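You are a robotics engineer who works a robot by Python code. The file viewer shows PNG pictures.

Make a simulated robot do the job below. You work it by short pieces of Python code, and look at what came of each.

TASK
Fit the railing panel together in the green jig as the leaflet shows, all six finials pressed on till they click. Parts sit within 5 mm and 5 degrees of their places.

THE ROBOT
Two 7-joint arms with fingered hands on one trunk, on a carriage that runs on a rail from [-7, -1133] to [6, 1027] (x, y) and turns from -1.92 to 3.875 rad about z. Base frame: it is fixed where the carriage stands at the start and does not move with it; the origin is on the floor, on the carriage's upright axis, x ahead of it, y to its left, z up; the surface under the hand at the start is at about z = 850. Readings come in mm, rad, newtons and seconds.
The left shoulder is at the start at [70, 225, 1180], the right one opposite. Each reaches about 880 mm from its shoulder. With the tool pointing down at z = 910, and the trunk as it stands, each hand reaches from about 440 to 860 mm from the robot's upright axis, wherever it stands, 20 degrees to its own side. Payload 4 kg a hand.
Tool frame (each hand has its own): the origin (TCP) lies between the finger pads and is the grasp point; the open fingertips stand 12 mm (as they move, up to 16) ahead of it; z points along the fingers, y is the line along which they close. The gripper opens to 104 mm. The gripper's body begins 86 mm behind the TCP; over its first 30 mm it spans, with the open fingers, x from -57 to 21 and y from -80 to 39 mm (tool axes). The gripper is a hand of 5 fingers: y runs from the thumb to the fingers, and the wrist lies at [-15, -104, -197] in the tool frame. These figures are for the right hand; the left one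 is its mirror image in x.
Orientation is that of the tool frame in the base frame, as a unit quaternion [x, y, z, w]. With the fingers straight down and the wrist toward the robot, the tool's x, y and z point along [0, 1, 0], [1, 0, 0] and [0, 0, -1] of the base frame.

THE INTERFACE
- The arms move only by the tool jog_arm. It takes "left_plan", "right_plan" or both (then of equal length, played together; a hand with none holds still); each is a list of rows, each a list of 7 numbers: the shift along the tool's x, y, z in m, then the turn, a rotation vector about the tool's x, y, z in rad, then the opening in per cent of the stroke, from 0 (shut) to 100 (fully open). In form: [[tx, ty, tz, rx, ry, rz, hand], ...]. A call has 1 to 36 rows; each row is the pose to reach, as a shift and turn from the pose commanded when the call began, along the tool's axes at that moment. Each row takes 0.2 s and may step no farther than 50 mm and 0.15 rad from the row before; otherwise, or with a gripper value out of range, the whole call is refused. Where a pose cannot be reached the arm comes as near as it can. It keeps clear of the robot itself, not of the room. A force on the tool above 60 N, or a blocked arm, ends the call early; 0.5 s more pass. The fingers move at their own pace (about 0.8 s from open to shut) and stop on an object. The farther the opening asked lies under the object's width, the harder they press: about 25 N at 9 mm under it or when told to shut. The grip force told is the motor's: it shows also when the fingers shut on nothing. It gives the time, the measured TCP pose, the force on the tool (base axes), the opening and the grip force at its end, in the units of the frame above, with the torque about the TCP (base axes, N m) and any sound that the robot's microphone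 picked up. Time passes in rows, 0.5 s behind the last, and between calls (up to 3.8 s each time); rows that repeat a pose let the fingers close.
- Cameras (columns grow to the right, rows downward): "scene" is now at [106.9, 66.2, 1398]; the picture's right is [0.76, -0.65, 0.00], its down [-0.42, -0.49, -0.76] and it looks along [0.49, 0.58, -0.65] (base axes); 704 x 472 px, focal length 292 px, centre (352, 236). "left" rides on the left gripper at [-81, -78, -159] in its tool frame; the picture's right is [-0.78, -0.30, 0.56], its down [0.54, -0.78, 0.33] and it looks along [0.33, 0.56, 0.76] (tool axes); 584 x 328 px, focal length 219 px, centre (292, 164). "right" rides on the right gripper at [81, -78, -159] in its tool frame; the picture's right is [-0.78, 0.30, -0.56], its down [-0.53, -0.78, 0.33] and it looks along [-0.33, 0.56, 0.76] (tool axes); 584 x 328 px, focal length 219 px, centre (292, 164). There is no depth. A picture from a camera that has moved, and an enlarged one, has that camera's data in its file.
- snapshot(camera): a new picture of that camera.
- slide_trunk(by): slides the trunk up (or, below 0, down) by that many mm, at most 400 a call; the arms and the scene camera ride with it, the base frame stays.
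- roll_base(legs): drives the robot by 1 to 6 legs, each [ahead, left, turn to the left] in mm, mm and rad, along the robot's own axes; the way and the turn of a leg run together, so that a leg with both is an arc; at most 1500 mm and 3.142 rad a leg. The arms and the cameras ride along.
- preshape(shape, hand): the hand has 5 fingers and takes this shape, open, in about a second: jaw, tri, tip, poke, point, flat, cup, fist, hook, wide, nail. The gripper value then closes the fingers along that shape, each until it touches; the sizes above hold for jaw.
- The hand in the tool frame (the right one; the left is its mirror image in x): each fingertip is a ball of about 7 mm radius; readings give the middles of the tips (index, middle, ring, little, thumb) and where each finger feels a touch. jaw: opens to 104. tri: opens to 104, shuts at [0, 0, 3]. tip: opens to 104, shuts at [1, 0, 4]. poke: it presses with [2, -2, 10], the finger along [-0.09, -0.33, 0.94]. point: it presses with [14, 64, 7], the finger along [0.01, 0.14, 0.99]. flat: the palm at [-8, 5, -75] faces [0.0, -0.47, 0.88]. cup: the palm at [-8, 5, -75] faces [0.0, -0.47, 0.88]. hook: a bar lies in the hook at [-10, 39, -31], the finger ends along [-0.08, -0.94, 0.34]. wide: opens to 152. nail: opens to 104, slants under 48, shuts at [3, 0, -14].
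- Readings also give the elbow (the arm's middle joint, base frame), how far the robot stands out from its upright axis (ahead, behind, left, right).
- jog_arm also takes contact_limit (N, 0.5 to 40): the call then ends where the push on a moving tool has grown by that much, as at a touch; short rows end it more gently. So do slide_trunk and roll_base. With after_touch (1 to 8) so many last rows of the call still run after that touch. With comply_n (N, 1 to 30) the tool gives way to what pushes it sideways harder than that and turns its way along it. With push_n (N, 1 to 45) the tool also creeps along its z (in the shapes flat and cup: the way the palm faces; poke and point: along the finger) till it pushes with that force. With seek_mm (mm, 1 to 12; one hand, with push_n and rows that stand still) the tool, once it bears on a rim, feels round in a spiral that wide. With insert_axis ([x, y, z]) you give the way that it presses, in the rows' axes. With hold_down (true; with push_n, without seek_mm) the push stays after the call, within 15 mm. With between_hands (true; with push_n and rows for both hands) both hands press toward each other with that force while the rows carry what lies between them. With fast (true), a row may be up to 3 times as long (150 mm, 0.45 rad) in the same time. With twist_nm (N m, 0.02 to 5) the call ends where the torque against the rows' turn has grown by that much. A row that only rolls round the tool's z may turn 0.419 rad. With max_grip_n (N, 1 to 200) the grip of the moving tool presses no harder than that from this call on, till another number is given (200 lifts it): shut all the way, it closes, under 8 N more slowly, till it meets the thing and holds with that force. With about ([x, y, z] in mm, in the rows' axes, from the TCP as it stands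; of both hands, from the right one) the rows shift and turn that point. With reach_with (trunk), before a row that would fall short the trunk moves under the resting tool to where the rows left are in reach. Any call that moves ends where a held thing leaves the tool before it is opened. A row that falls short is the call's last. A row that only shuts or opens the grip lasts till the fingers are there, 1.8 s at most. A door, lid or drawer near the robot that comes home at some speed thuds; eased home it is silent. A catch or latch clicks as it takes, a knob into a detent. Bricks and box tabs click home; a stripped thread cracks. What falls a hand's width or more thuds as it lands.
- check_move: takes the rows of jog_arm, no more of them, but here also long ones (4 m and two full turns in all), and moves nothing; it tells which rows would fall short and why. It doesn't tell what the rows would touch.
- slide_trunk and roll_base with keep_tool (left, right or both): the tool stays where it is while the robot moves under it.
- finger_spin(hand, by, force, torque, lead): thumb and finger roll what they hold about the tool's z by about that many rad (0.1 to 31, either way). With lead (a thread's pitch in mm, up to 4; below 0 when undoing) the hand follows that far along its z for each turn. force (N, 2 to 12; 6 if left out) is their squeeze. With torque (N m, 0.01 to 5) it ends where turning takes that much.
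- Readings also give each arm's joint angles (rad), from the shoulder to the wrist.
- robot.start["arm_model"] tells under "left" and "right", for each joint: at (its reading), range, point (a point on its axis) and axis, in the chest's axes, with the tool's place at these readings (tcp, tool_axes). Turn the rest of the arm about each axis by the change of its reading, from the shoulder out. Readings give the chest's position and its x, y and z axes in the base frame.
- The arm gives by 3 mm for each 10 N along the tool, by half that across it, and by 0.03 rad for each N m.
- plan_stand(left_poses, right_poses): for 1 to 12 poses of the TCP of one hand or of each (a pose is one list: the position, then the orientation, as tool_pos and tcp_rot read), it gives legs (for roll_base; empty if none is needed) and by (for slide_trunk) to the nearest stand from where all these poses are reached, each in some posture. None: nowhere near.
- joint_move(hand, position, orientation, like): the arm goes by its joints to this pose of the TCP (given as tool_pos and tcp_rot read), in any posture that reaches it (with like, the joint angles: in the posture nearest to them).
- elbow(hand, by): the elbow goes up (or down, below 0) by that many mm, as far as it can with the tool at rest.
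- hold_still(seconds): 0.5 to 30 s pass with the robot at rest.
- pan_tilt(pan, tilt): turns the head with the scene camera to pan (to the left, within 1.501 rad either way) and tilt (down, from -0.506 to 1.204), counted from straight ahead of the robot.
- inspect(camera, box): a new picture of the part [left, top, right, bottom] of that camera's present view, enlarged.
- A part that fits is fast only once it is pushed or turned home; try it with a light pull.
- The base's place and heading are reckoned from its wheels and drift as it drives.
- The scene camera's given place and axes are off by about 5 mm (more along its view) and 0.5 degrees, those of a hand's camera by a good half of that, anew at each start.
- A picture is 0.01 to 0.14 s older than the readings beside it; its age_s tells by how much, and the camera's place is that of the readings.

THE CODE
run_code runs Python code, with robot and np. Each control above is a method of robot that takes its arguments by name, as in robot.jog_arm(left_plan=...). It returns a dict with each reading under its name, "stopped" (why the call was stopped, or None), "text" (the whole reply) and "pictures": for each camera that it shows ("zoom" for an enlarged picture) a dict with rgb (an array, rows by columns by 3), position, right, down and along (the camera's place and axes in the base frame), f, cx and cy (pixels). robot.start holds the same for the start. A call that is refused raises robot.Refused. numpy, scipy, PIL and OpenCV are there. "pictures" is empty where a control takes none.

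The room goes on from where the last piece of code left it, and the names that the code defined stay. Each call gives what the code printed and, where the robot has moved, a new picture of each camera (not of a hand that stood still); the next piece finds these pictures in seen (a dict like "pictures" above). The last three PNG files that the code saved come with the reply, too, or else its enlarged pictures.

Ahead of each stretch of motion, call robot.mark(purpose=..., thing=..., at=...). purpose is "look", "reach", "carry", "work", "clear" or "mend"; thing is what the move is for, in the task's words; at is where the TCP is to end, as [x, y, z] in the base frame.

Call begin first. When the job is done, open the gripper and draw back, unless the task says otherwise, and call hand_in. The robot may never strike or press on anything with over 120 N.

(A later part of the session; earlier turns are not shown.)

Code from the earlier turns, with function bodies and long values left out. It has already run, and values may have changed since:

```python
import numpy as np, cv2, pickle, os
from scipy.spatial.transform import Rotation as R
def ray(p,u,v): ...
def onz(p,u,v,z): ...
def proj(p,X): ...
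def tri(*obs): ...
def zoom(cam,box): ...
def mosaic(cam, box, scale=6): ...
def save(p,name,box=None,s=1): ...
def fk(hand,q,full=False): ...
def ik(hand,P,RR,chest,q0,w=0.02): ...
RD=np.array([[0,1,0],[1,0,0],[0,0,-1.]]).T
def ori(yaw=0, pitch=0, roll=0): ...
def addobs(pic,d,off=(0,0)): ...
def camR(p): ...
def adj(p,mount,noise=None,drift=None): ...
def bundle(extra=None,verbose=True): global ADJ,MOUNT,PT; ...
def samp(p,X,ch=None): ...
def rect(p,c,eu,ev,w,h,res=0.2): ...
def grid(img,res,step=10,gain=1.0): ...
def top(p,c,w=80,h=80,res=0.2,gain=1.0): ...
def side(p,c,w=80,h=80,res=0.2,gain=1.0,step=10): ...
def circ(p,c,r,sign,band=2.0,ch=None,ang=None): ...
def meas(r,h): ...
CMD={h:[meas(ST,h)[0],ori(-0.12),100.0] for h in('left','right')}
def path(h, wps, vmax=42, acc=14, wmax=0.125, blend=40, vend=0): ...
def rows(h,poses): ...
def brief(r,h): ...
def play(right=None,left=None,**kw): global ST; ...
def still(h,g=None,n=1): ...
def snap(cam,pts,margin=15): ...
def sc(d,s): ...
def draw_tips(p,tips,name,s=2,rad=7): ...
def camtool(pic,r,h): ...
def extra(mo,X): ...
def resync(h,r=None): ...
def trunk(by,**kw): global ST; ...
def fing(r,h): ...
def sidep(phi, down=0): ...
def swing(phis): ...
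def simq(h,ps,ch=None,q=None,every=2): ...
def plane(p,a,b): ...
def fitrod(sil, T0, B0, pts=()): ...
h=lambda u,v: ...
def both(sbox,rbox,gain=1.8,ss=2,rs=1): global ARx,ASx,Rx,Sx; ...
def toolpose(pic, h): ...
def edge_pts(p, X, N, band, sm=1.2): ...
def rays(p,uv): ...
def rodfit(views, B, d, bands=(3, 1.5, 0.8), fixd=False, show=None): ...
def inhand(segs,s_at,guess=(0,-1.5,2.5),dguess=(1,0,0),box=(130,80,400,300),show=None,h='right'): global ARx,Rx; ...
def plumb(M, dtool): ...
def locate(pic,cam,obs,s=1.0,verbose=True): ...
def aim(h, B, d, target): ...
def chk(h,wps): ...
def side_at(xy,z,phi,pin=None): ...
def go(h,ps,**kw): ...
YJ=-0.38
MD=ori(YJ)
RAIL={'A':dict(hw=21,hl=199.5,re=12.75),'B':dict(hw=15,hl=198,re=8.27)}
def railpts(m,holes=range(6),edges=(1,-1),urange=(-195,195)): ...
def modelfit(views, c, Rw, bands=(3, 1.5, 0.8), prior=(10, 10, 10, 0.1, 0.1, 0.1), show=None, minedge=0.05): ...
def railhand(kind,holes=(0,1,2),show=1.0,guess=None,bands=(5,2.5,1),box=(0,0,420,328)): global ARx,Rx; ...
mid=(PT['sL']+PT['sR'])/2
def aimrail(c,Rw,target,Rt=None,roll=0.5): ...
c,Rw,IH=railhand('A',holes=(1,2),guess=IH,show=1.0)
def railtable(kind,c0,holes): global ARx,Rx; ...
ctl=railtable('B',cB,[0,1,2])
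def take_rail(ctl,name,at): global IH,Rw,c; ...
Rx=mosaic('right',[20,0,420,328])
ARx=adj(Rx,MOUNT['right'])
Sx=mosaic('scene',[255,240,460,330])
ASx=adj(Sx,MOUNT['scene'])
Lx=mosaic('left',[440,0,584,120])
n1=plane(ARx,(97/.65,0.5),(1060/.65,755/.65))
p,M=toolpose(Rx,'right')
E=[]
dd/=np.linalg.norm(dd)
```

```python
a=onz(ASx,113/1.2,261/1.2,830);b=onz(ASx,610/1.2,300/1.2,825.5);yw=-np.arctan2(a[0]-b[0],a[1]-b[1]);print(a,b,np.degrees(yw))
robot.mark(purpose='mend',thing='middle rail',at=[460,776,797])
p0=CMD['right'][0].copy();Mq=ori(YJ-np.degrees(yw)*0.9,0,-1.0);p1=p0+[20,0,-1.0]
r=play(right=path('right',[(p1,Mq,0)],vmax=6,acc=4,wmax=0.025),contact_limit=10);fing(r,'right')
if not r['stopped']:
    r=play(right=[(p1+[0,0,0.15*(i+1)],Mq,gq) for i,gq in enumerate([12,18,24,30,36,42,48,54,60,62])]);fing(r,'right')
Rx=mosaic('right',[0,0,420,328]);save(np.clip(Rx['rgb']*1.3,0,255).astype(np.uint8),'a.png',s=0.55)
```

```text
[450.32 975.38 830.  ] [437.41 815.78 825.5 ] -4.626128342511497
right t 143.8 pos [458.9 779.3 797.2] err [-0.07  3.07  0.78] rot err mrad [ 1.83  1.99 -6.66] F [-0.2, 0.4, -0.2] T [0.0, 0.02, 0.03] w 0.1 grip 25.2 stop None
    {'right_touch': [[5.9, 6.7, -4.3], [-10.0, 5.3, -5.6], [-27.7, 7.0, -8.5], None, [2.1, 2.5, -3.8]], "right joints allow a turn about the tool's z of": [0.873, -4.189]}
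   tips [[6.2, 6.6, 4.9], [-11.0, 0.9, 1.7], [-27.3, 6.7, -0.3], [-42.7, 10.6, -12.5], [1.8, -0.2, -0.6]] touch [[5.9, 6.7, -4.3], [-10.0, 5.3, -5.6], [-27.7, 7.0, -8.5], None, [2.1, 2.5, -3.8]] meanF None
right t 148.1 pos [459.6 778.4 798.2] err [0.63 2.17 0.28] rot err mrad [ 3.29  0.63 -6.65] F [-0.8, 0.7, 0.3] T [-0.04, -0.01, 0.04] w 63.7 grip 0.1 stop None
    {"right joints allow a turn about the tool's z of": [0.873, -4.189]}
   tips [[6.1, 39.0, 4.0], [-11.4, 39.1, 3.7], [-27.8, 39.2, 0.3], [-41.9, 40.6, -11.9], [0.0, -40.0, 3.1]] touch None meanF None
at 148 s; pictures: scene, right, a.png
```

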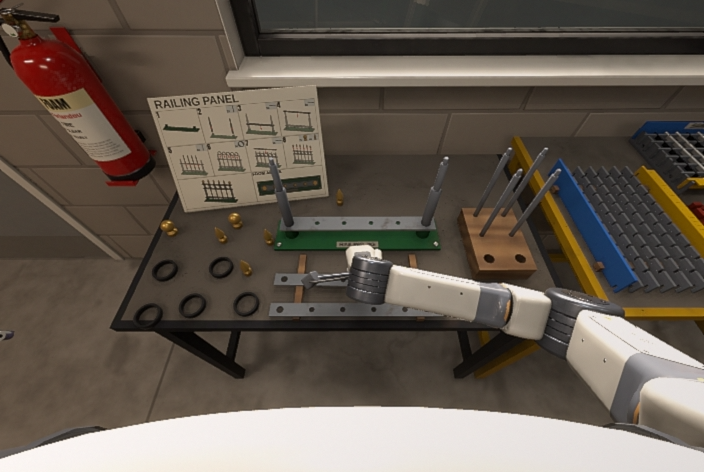

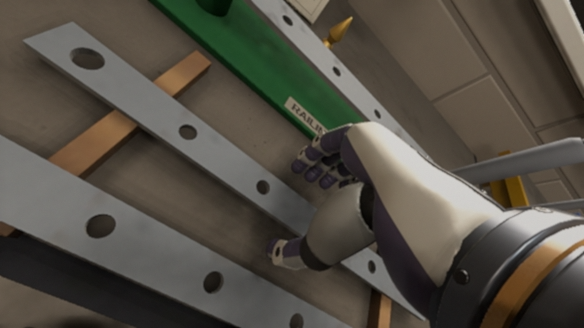

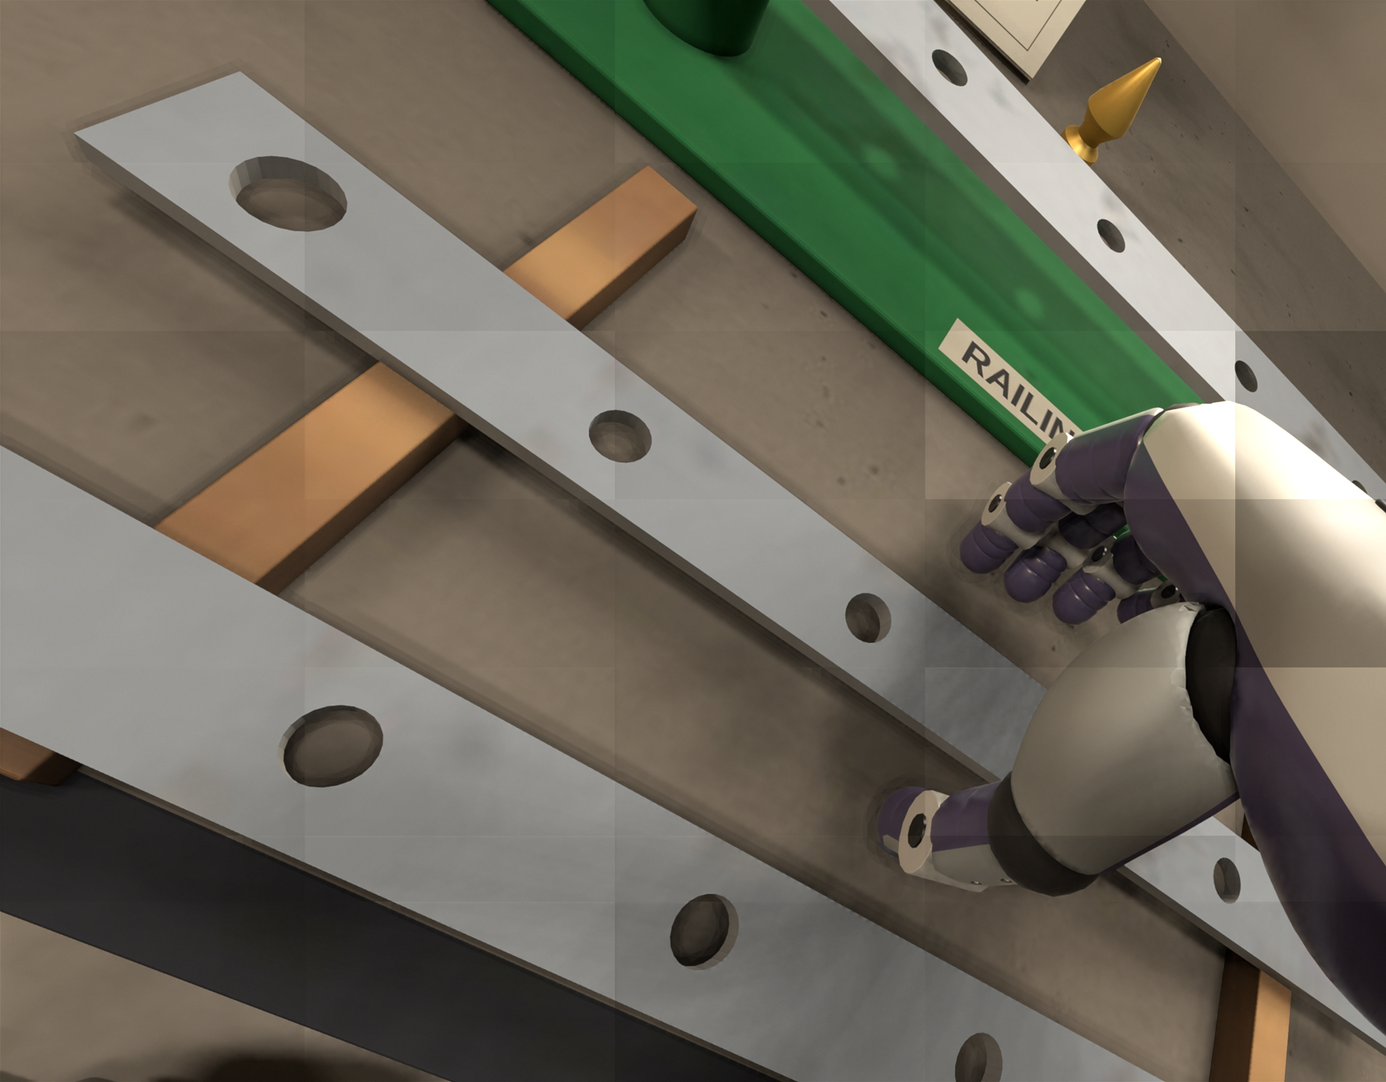

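```python
ARx=adj(Rx,MOUNT['right']);p,M=toolpose(Rx,'right')
h0=onz(ARx,288/.55,193/.55,799.8);h4=onz(ARx,1227/.55,880/.55,799.8);u=(h0-h4)/np.linalg.norm(h0-h4);print(h0,h4,np.linalg.norm(h0-h4))
R0=R.from_rotvec([0,0,-np.arctan2(u[0],u[1])]).as_matrix()
c,Rw,info=modelfit([(ARx,*railpts(RAIL['B'],[0,1,2,4],(1,),(45,190)))],h0-u*177.35,R0,prior=(5,5,5,.003,.003,.02),show=1.0)
print(c,R.from_matrix(Rw).as_rotvec()*1e3,info,'tool',p,M.T@(c-p),R.from_matrix(M@CMD['right'][1].T).as_rotvec()*1e3)
def rail_grip_pose(c,Rw,p,M,tool=(-4.0,-1.4,-0.4),roll=2.6,yaw=1.5):
    Mt=R.from_rotvec([0,0,R.from_matrix(Rw).as_rotvec()[2]]).as_matrix()@ori(yaw,0,roll)
    pt=c-Mt@np.array(tool);Q=Mt@M.T
    return CMD['right'][0]+(pt-p),Q@CMD['right'][1]
g,Mg=rail_grip_pose(c,Rw,p,M);print(g-CMD['right'][0])
r=play(right=path('right',[(g,Mg,38)],vmax=6,acc=4,wmax=0.04)+[(g,Mg,0)]*2,max_grip_n=7);fing(r,'right')
c,Rw,IH=railhand('B',guess=(np.array([-4,-1.4,-0.4]),ori(1.5,0,2.6).T),show=1.0)
```

```text
[458.57 950.98 799.8 ] [451.67 668.37 799.8 ] 282.6884294792709
[454.19 773.5  799.79] [ -0.85  -5.57 -25.84] [(193, 0.93)] tool [458.11 777.52 799.03] [-3.79 -4.16 -0.71] [ 1.71 -0.34 -6.1 ]
[-2.53 -0.01  0.55]
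right t 150.6 pos [457.5 777.  797.6] err [ 1.05  0.78 -0.86] rot err mrad [-1.27 -0.2  -0.8 ] F [1.2, -0.8, 0.1] T [0.0, 0.0, 0.04] w 21.8 grip 6.6 stop None
    {'right_mean force': [1.16, -0.22, 0.42], 'right_touch': [[6.2, 10.5, 4.3], [-10.9, 9.7, 4.8], [-28.5, 10.1, 0.2], None, [0.2, -19.1, 2.7]], "right joints allow a turn about the tool's z of": [0.873, -1.396]}
   tips [[6.1, 15.2, 4.8], [-11.0, 16.5, 4.7], [-27.8, 14.5, 0.8], [-42.5, 11.6, -12.1], [-0.5, -25.0, 3.5]] touch [[6.2, 10.5, 4.3], [-10.9, 9.7, 4.8], [-28.5, 10.1, 0.2], None, [0.2, -19.1, 2.7]] meanF [1.16, -0.22, 0.42]
rail centre [453.62 773.64 799.43] rot mrad [  0.54  -8.07 -25.2 ] in tool [-3.93 -3.15 -0.76] [-41.44  -6.3  -31.11] [(158, 0.92)]
at 151 s; pictures: scene, right, fit0.png
```

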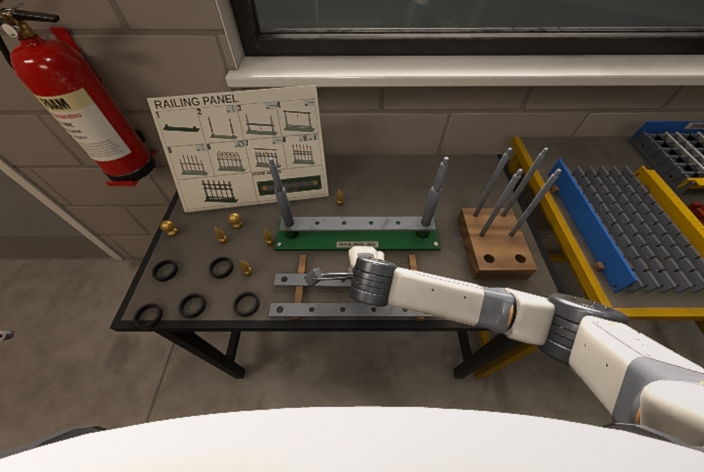

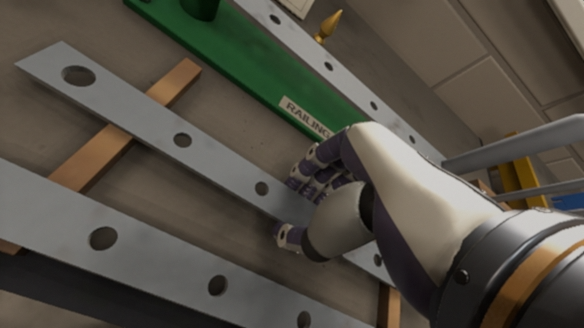

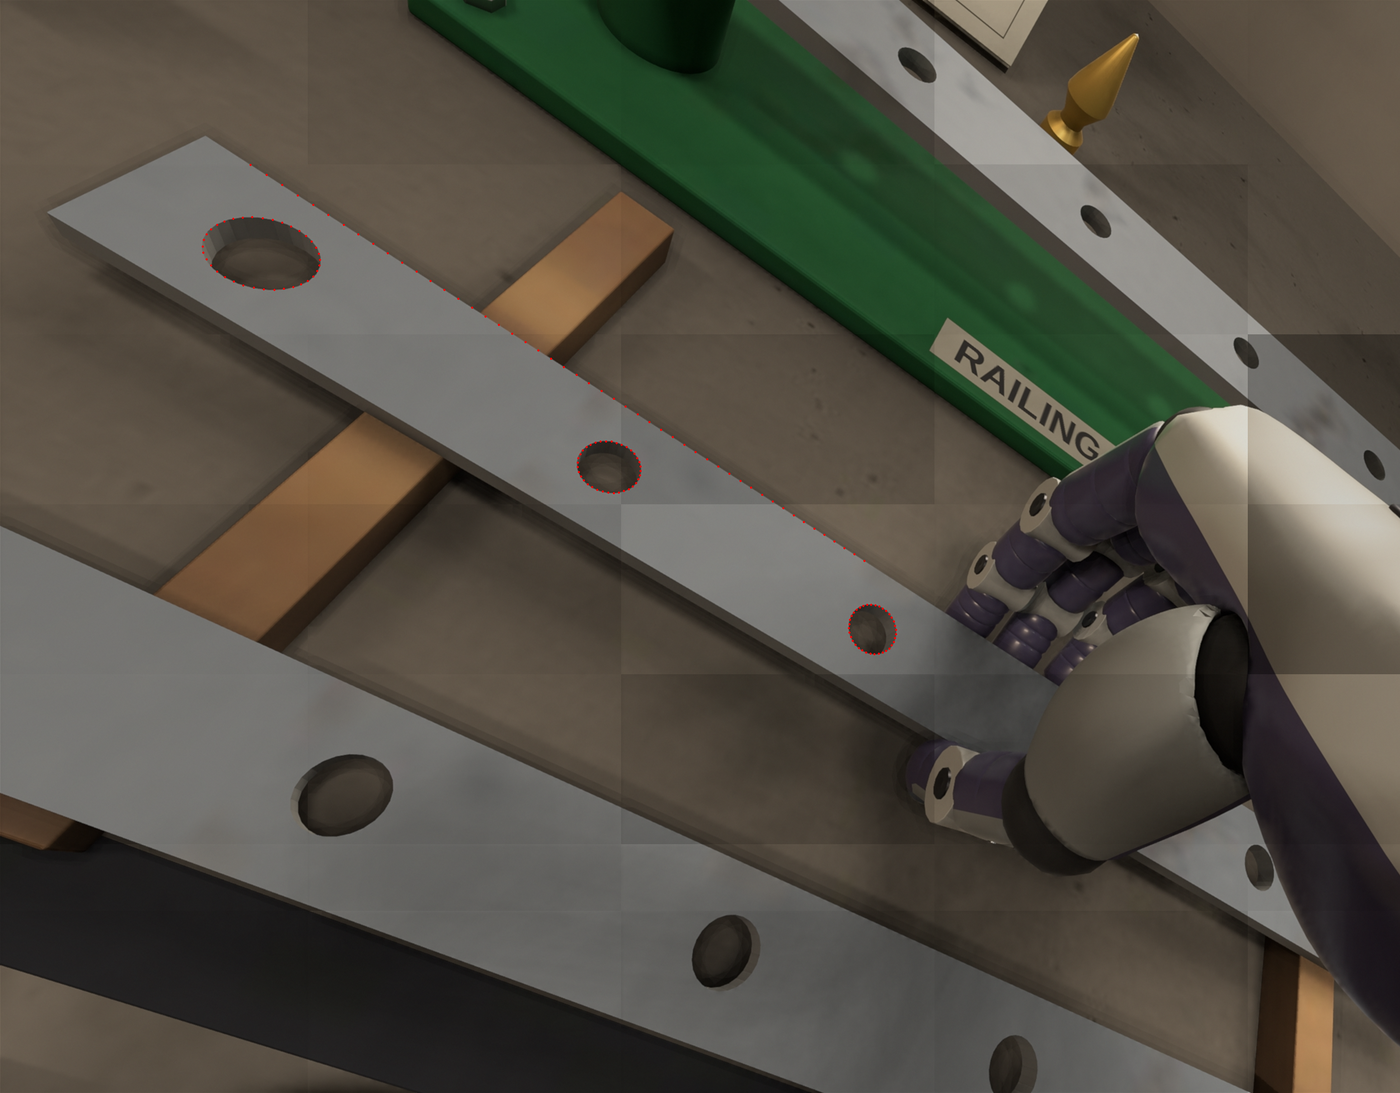

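```python
robot.mark(purpose='carry',thing='middle rail',at=[602,776,960])
g=CMD['right'][0].copy()
r=play(right=still('right',0,1)+path('right',[(g+[0,0,18],None,0,8)],acc=5),max_grip_n=15);fing(r,'right')
c,Rw,IH=railhand('B',guess=IH,show=1.0)
```

```text
right t 152.2 pos [456.7 777.2 815.9] err [ 0.25  0.98 -0.56] rot err mrad [-1.27 -0.2  -0.8 ] F [-0.2, -0.2, -4.9] T [0.03, 0.01, 0.01] w 19.6 grip 15.2 stop None
    {'right_touch': [[5.4, 10.9, 4.2], [-9.7, 10.6, 4.4], [-26.5, 9.1, 0.1], None, [0.9, -19.5, 3.1]], "right joints allow a turn about the tool's z of": [0.873, -4.363]}
   tips [[6.1, 15.2, 4.8], [-10.8, 15.9, 4.5], [-26.3, 15.1, -0.2], [-41.9, 11.2, -12.1], [0.8, -23.7, 3.4]] touch [[5.4, 10.9, 4.2], [-9.7, 10.6, 4.4], [-26.5, 9.1, 0.1], None, [0.9, -19.5, 3.1]] meanF None
rail centre [452.45 773.64 816.39] rot mrad [ -0.85  -3.45 -66.12] in tool [-3.33 -3.11 -0.3 ] [-42.22  -5.9  -70.21] [(158, 0.96)]
at 152 s; pictures: scene, right, fit0.png
```

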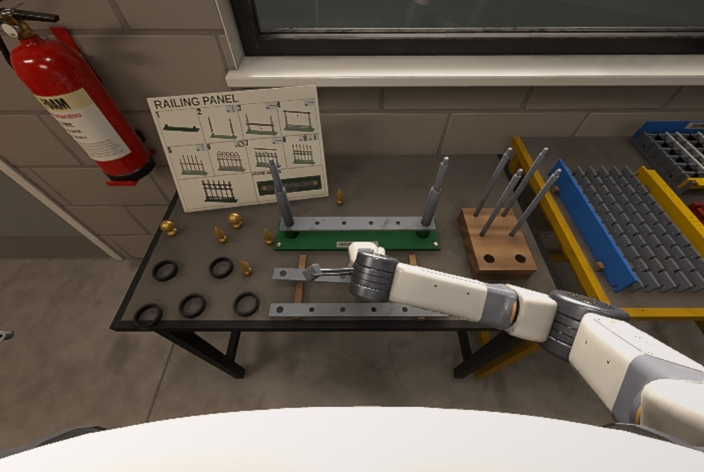

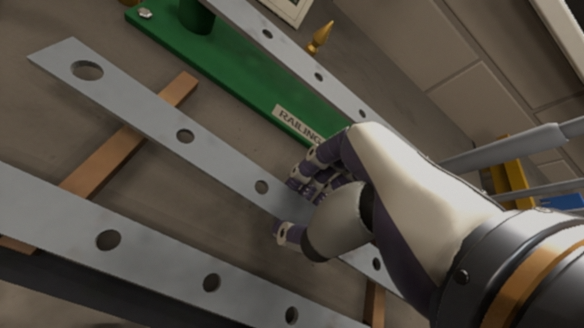

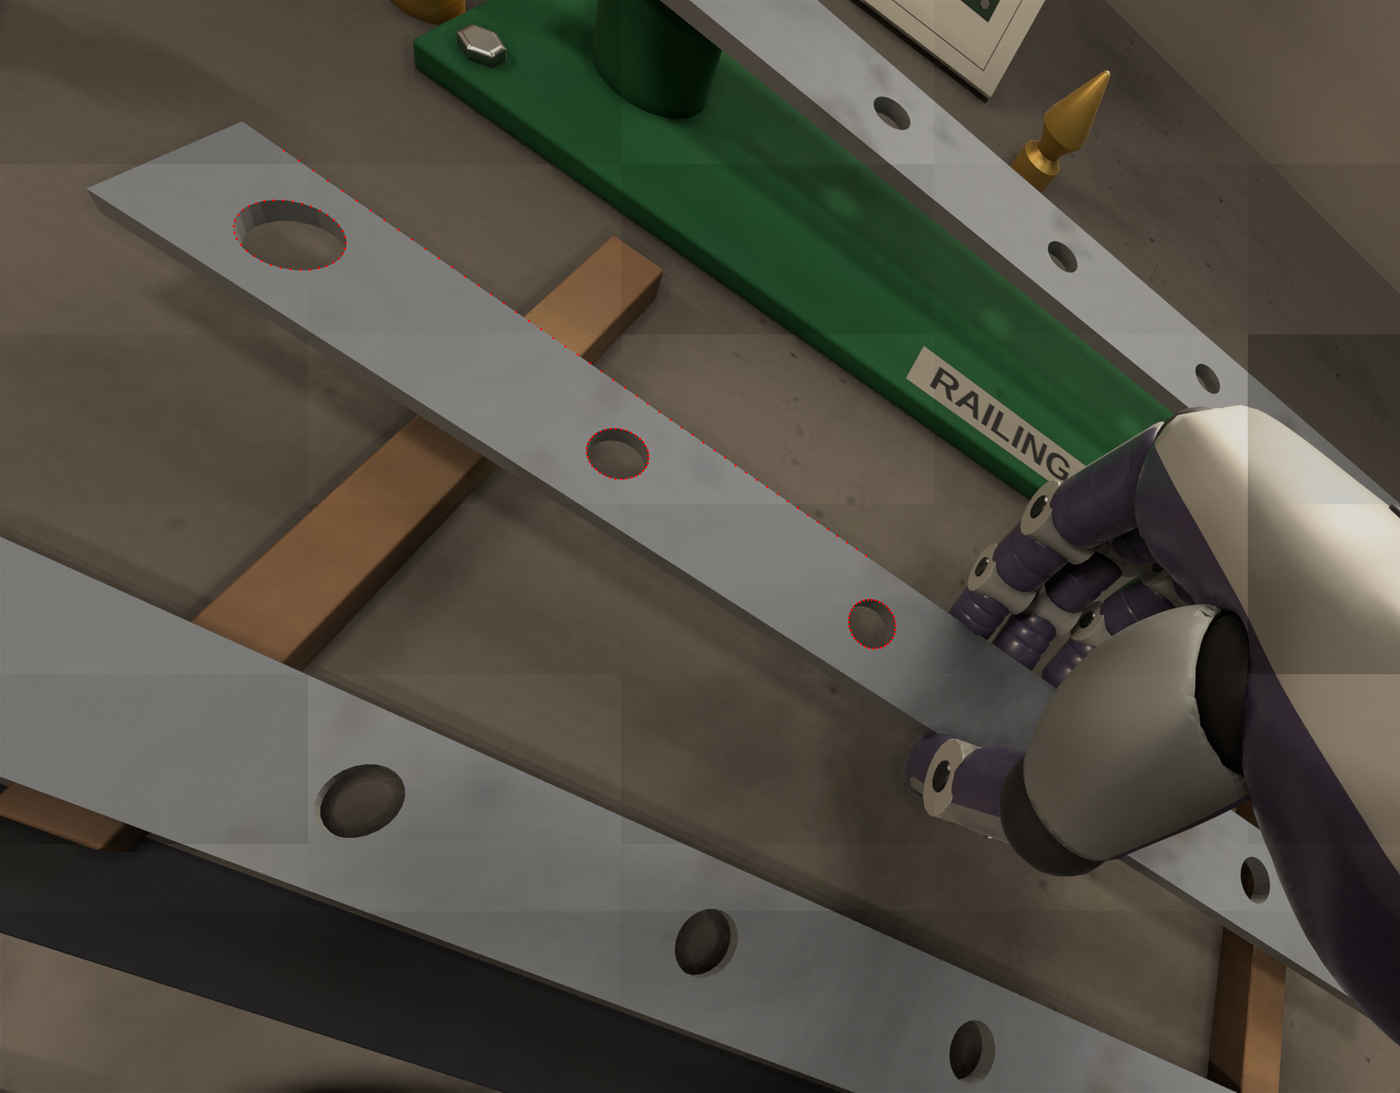

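```python
p1,M1=aimrail(c,Rw,[mid[0]+0.5,mid[1],1057],Rt=R.from_rotvec([0,0,-0.016]).as_matrix())
pr=path('right',[([500,p1[1],1066],M1,0),(p1+[0,0,11],M1,0,None,10),(p1,M1,0,8)],vmax=38,acc=8,blend=45)
print(len(pr),[(int(p[0]),int(p[2])) for p,_,_ in pr])
r=go('right',pr);fing(r,'right')
c,Rw,IH=railhand('B',guess=IH,show=1.0)
Sx=mosaic('scene',[250,125,500,275]);ASx=adj(Sx,MOUNT['scene']);save(Sx,'a.png')
```

```text
18 [(457, 821), (459, 834), (463, 854), (467, 882), (473, 916), (480, 952), (485, 985), (490, 1011), (494, 1031), (503, 1049), (518, 1061), (537, 1066), (558, 1067), (580, 1067), (594, 1067), (602, 1067), (605, 1062), (605, 1057)]
right t 156.5 pos [ 605.9  776.8 1056.7] err [ 0.58  1.67 -0.37] rot err mrad [ 2.24 -4.29 -4.27] F [-0.5, -0.2, -5.9] T [0.02, -0.06, 0.0] w 18.9 grip 15.0 stop None
    {'right_touch': [[5.9, 11.2, 4.7], [-11.4, 10.7, 4.9], [-27.2, 10.0, -0.2], None, [-0.7, -18.2, 3.0]], "right joints allow a turn about the tool's z of": [2.094, -2.618]}
   tips [[6.1, 15.2, 4.8], [-11.8, 14.9, 4.6], [-27.4, 15.1, 1.1], [-41.9, 11.2, -12.1], [-0.1, -23.9, 2.8]] touch [[5.9, 11.2, 4.7], [-11.4, 10.7, 4.9], [-27.2, 10.0, -0.2], None, [-0.7, -18.2, 3.0]] meanF None
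rail centre [ 603.26  772.86 1057.05] rot mrad [49.55  0.63 -2.41] in tool [-4.44 -2.98  0.48] [  3.22  -0.64 -55.65] [(158, 0.91)]
at 156 s; pictures: scene, right, fit0.png, a.png
```

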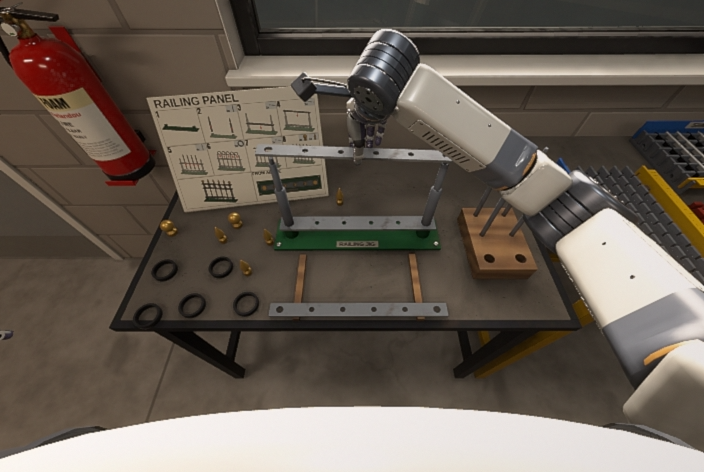

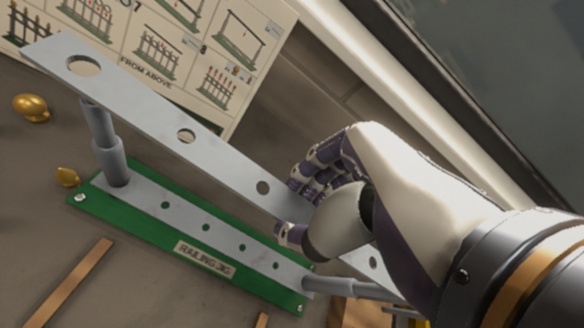

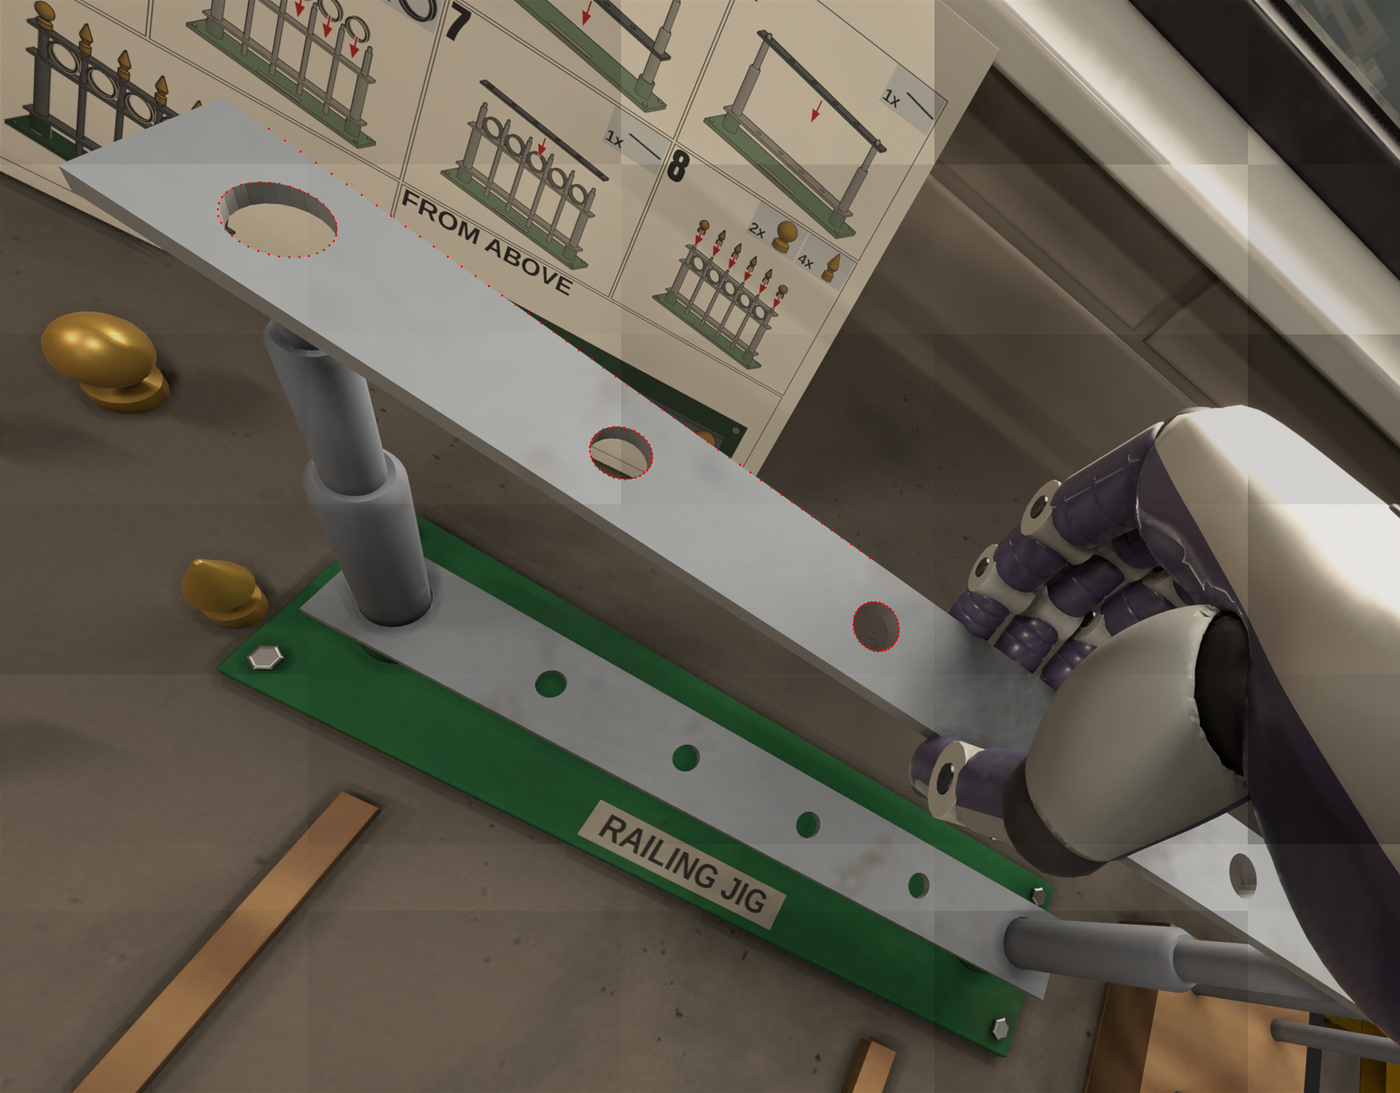

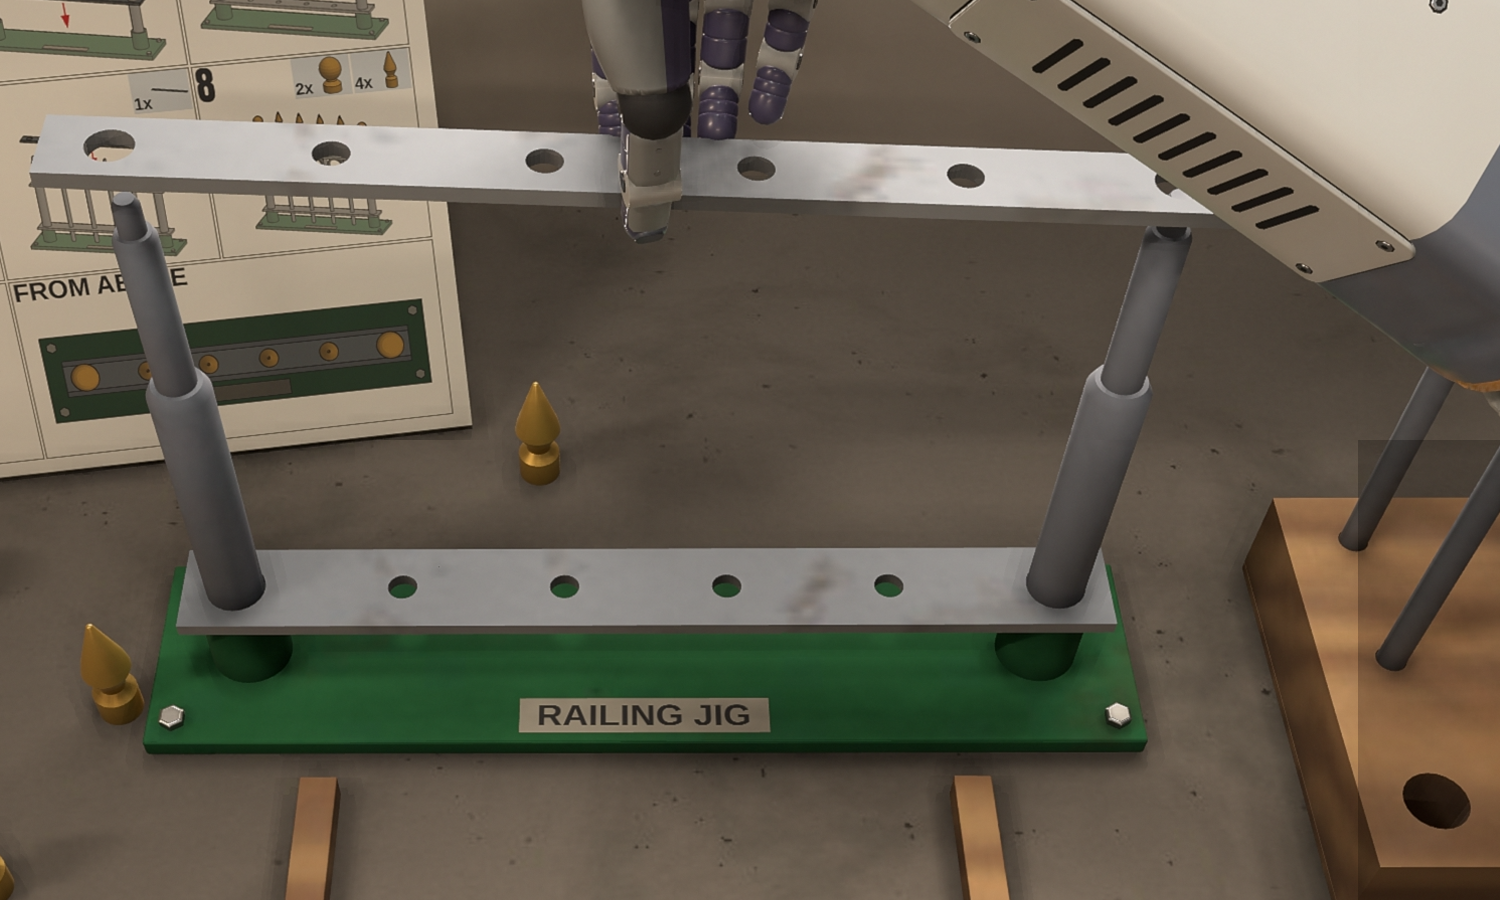

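```python
p1,M1=aimrail(c,Rw,[mid[0]+0.4,mid[1],1049],Rt=R.from_rotvec([-0.010,0,-0.007]).as_matrix())
M2=R.from_rotvec([-0.008,0,0]).as_matrix()@M1
r=go('right',path('right',[(p1,M1,0,5),(p1-[0,0,36],M2,0,5)],acc=4,wmax=0.025,blend=2),contact_limit=4);fing(r,'right')
c,Rw,IH=railhand('B',holes=(1,2),guess=IH,show=1.0)
```

```text
right t 162.8 pos [ 604.3  776.2 1012.5] err [ 0.86  1.6  -0.38] rot err mrad [ 0.45 -4.57  0.6 ] F [0.4, -0.7, -5.2] T [0.01, -0.03, 0.01] w 19.0 grip 14.8 stop None
    {'right_touch': [[5.7, 11.3, 3.9], [-11.5, 9.8, 4.3], [-28.2, 9.0, 1.0], None, [-0.5, -19.8, 2.8]], "right joints allow a turn about the tool's z of": [2.094, -2.618]}
   tips [[5.7, 15.1, 3.3], [-11.2, 13.8, 3.3], [-27.8, 14.9, 1.0], [-41.9, 11.2, -12.1], [0.3, -24.4, 2.9]] touch [[5.7, 11.3, 3.9], [-11.5, 9.8, 4.3], [-28.2, 9.0, 1.0], None, [-0.5, -19.8, 2.8]] meanF None
rail centre [ 600.05  771.06 1013.38] rot mrad [-20.56 -12.52  -2.62] in tool [-4.2  -3.62  0.69] [  2.06 -12.98 -55.15] [(121, 0.93)]
at 163 s; pictures: scene, right, fit0.png
```

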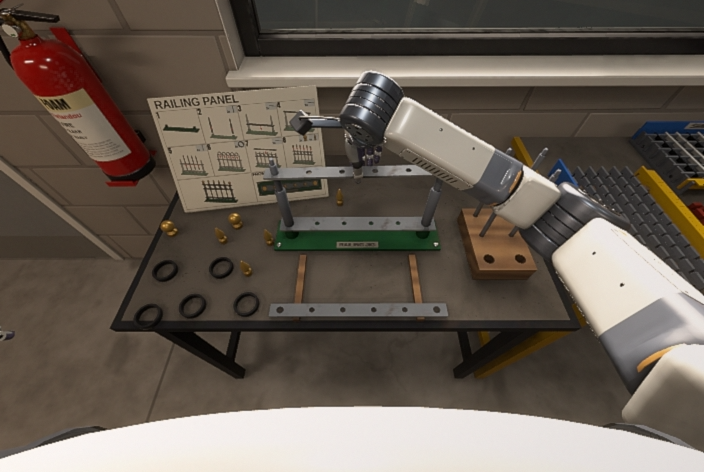

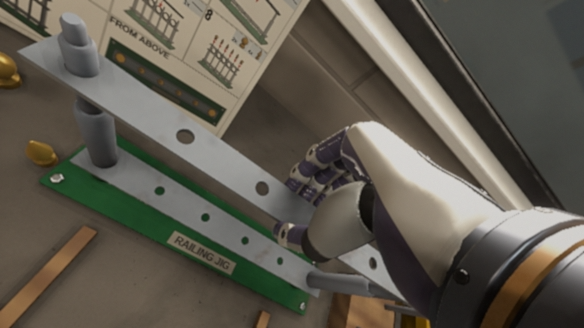

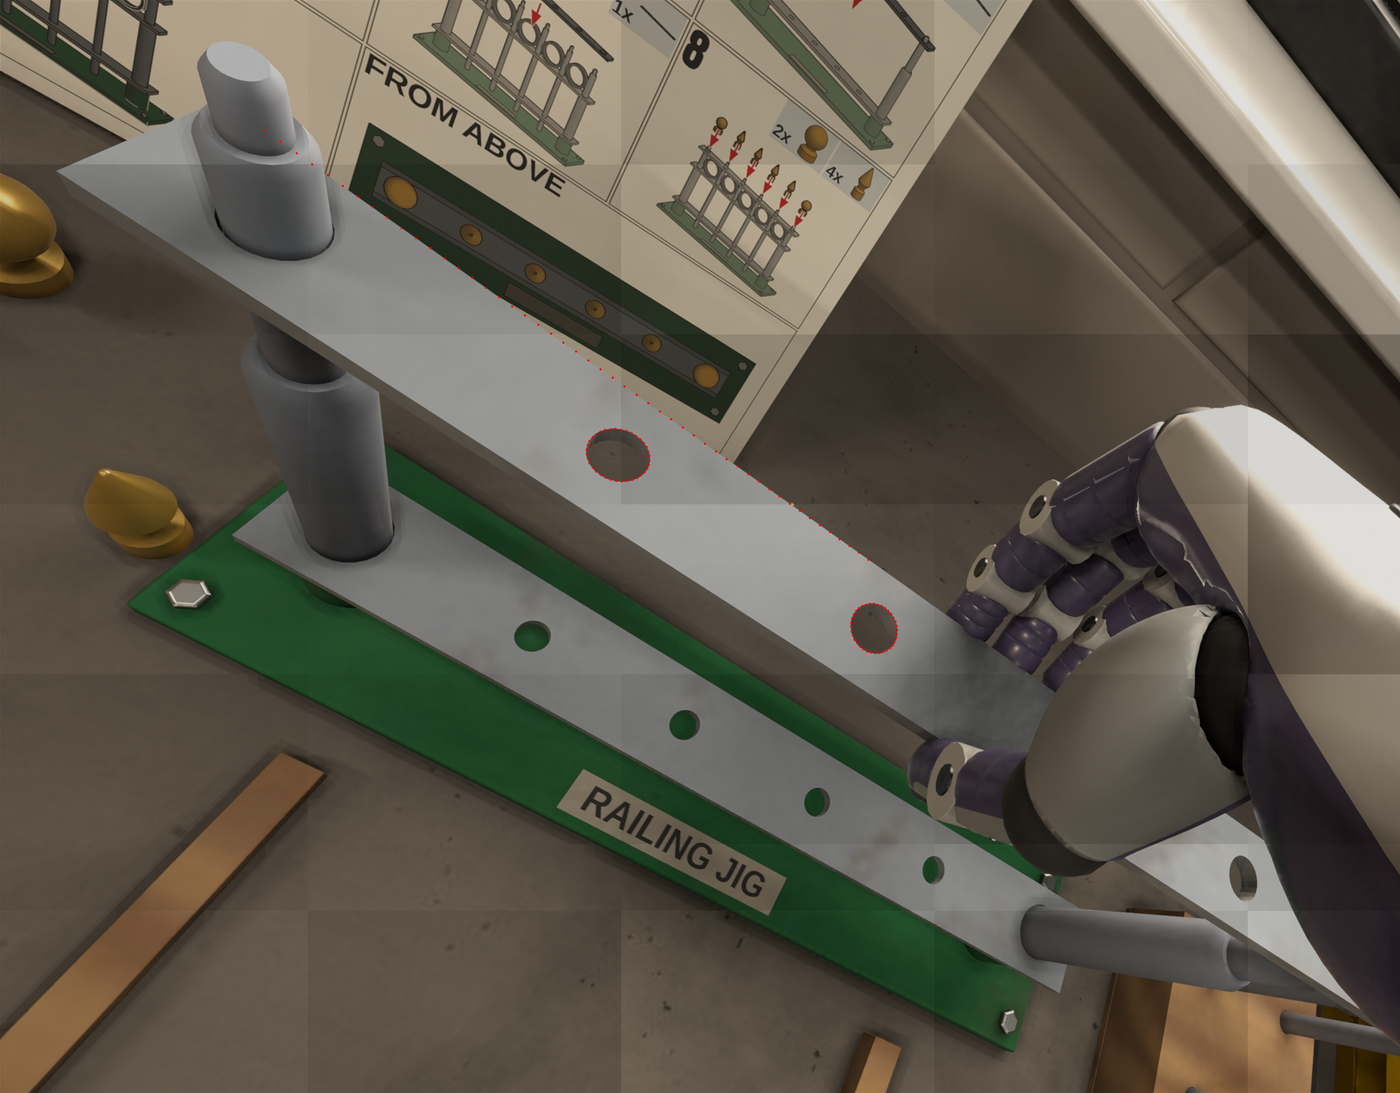

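```python
p1,M1=aimrail(c,Rw,[c[0]+0.3,c[1]+0.4,c[2]-10],Rt=R.from_rotvec([0,0,-0.005]).as_matrix())
r=go('right',path('right',[(p1,M1,0,5),(np.r_[p1[:2],p1[2]-46],M1,0,5)],acc=5,wmax=0.03,blend=2),contact_limit=4);fing(r,'right')
c,Rw,IH=railhand('B',holes=(1,2),guess=IH,show=1.0)
```

```text
right t 166.6 pos [605.4 777.1 964.9] err [1.66 2.1  7.96] rot err mrad [-2.01 -0.46  2.82] F [-0.6, -0.2, -5.7] T [0.03, -0.04, -0.02] w 19.0 grip 15.1 stop stopped in row 16 (right hand): the force on the tool changed by as much as was asked; the commanded pose now lies on the row's line, as far along as the tool got
    {'right_touch': [[5.0, 10.9, 4.0], [-11.1, 9.1, 3.8], [-28.3, 9.2, 1.1], None, [-0.4, -19.1, 3.8]], "right joints allow a turn about the tool's z of": [2.094, -2.618], 'stopped in row 16 (right hand)': "the force on the tool changed by as much as was asked; the commanded pose now lies on the row's line, as far along as the tool got"}
   tips [[5.7, 15.1, 3.3], [-11.2, 13.8, 3.3], [-28.7, 14.0, 0.6], [-41.9, 11.2, -12.1], [0.3, -24.4, 2.9]] touch [[5.0, 10.9, 4.0], [-11.1, 9.1, 3.8], [-28.3, 9.2, 1.1], None, [-0.4, -19.1, 3.8]] meanF None
rail centre [601.3  772.3  966.67] rot mrad [ -1.76 -12.28  -7.82] in tool [-4.19 -3.83  0.46] [  3.61 -22.03 -59.35] [(121, 0.94)]
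at 167 s; pictures: scene, right, fit0.png
```

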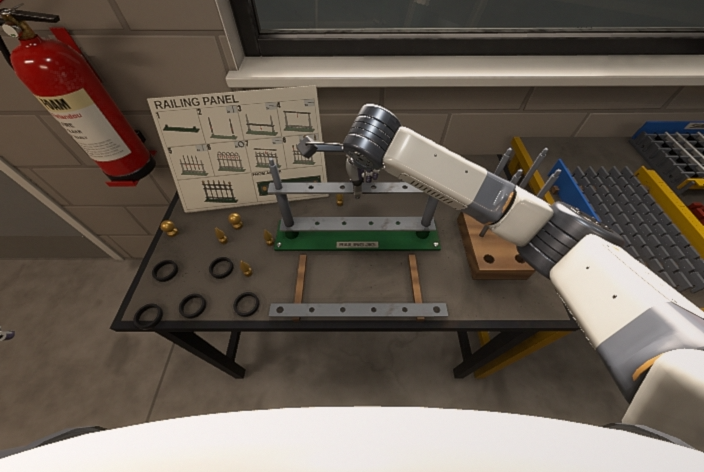

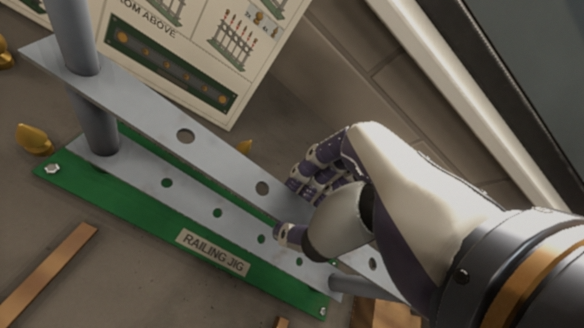

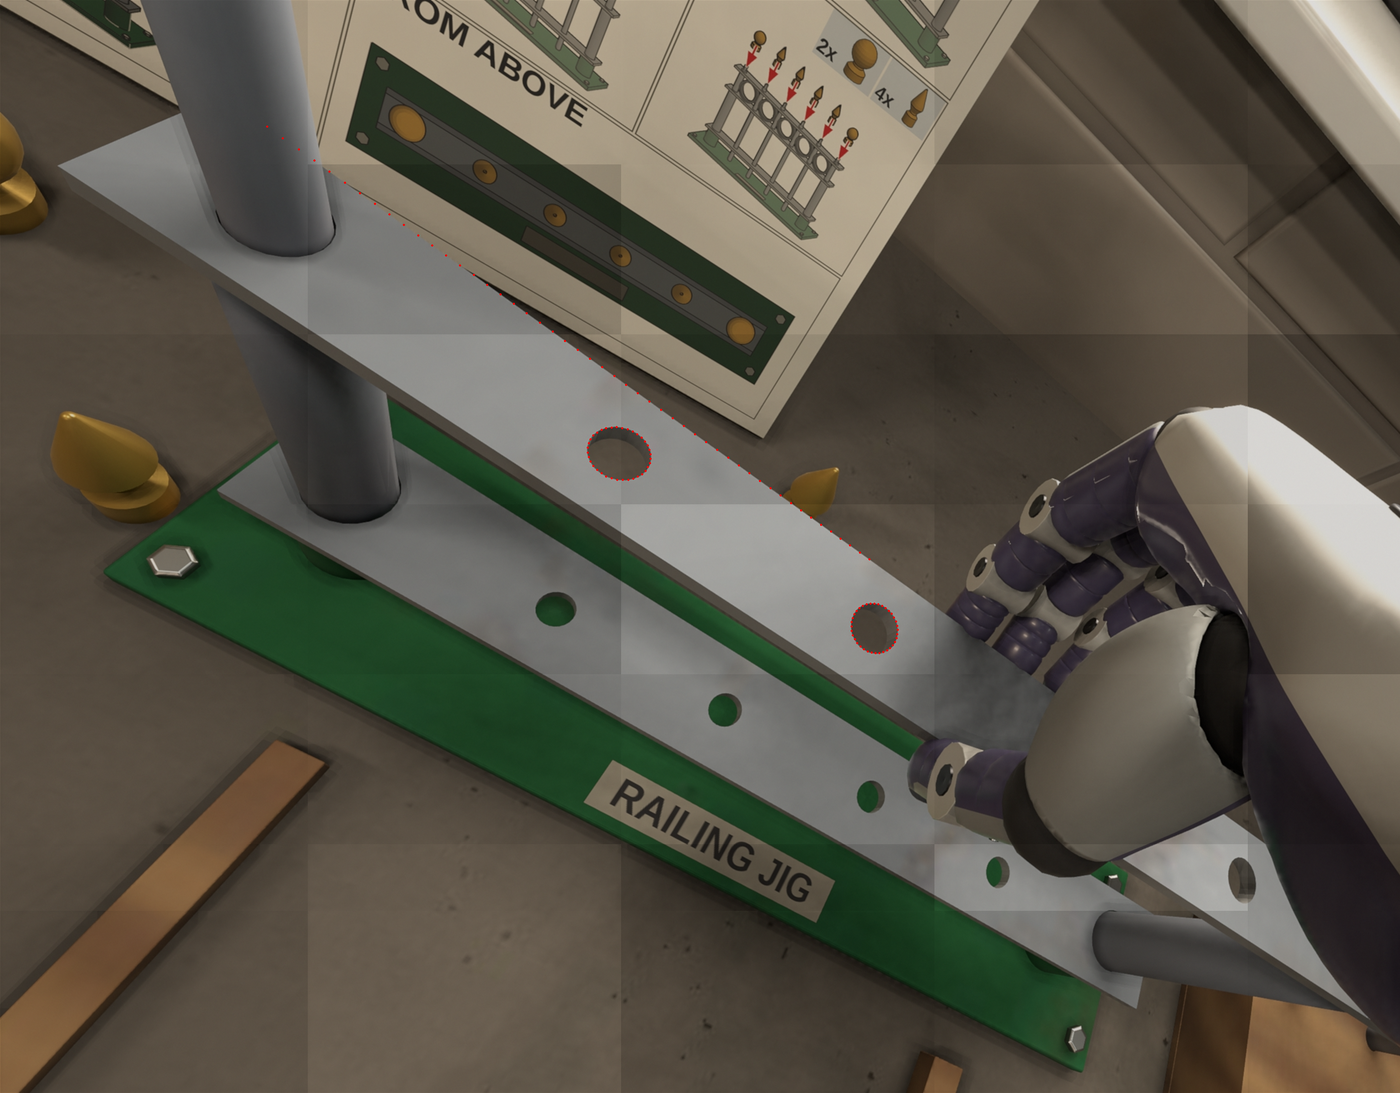

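```python
p0=CMD['right'][0].copy()
r=play(right=[(p0-[0,0,k],CMD['right'][1],0) for k in(1.5,3,4.2,5,5)],contact_limit=9);fing(r,'right')
if r['stopped']: resync('right')
c,Rw,IH=railhand('B',holes=(1,2),guess=IH,show=None)
Sx=mosaic('scene',[250,150,370,250]);save(Sx,'a.png',s=1.5)
```

```text
right t 167.8 pos [604.6 776.4 964.5] err [-0.8 -0.7  4.6] rot err mrad [ 2.9  -2.75 -0.01] F [0.7, -0.4, 3.8] T [-0.01, 0.01, -0.01] w 19.6 grip 15.2 stop None
    {'right_touch': [[6.0, 10.2, 3.8], [-11.5, 9.8, 4.0], [-27.9, 8.9, 0.4], None, [-0.8, -20.6, 3.0]], "right joints allow a turn about the tool's z of": [2.094, -2.618]}
   tips [[5.7, 15.1, 3.3], [-11.2, 13.8, 3.3], [-27.8, 14.0, 0.8], [-41.9, 11.2, -12.1], [0.3, -24.4, 2.9]] touch [[6.0, 10.2, 3.8], [-11.5, 9.8, 4.0], [-27.9, 8.9, 0.4], None, [-0.8, -20.6, 3.0]] meanF None
rail centre [600.78 772.85 965.97] rot mrad [  1.06 -15.91  -8.47] in tool [-4.3  -3.88 -0.58] [  1.46 -22.18 -59.64] [(121, 0.92)]
at 168 s; pictures: scene, a.png
```

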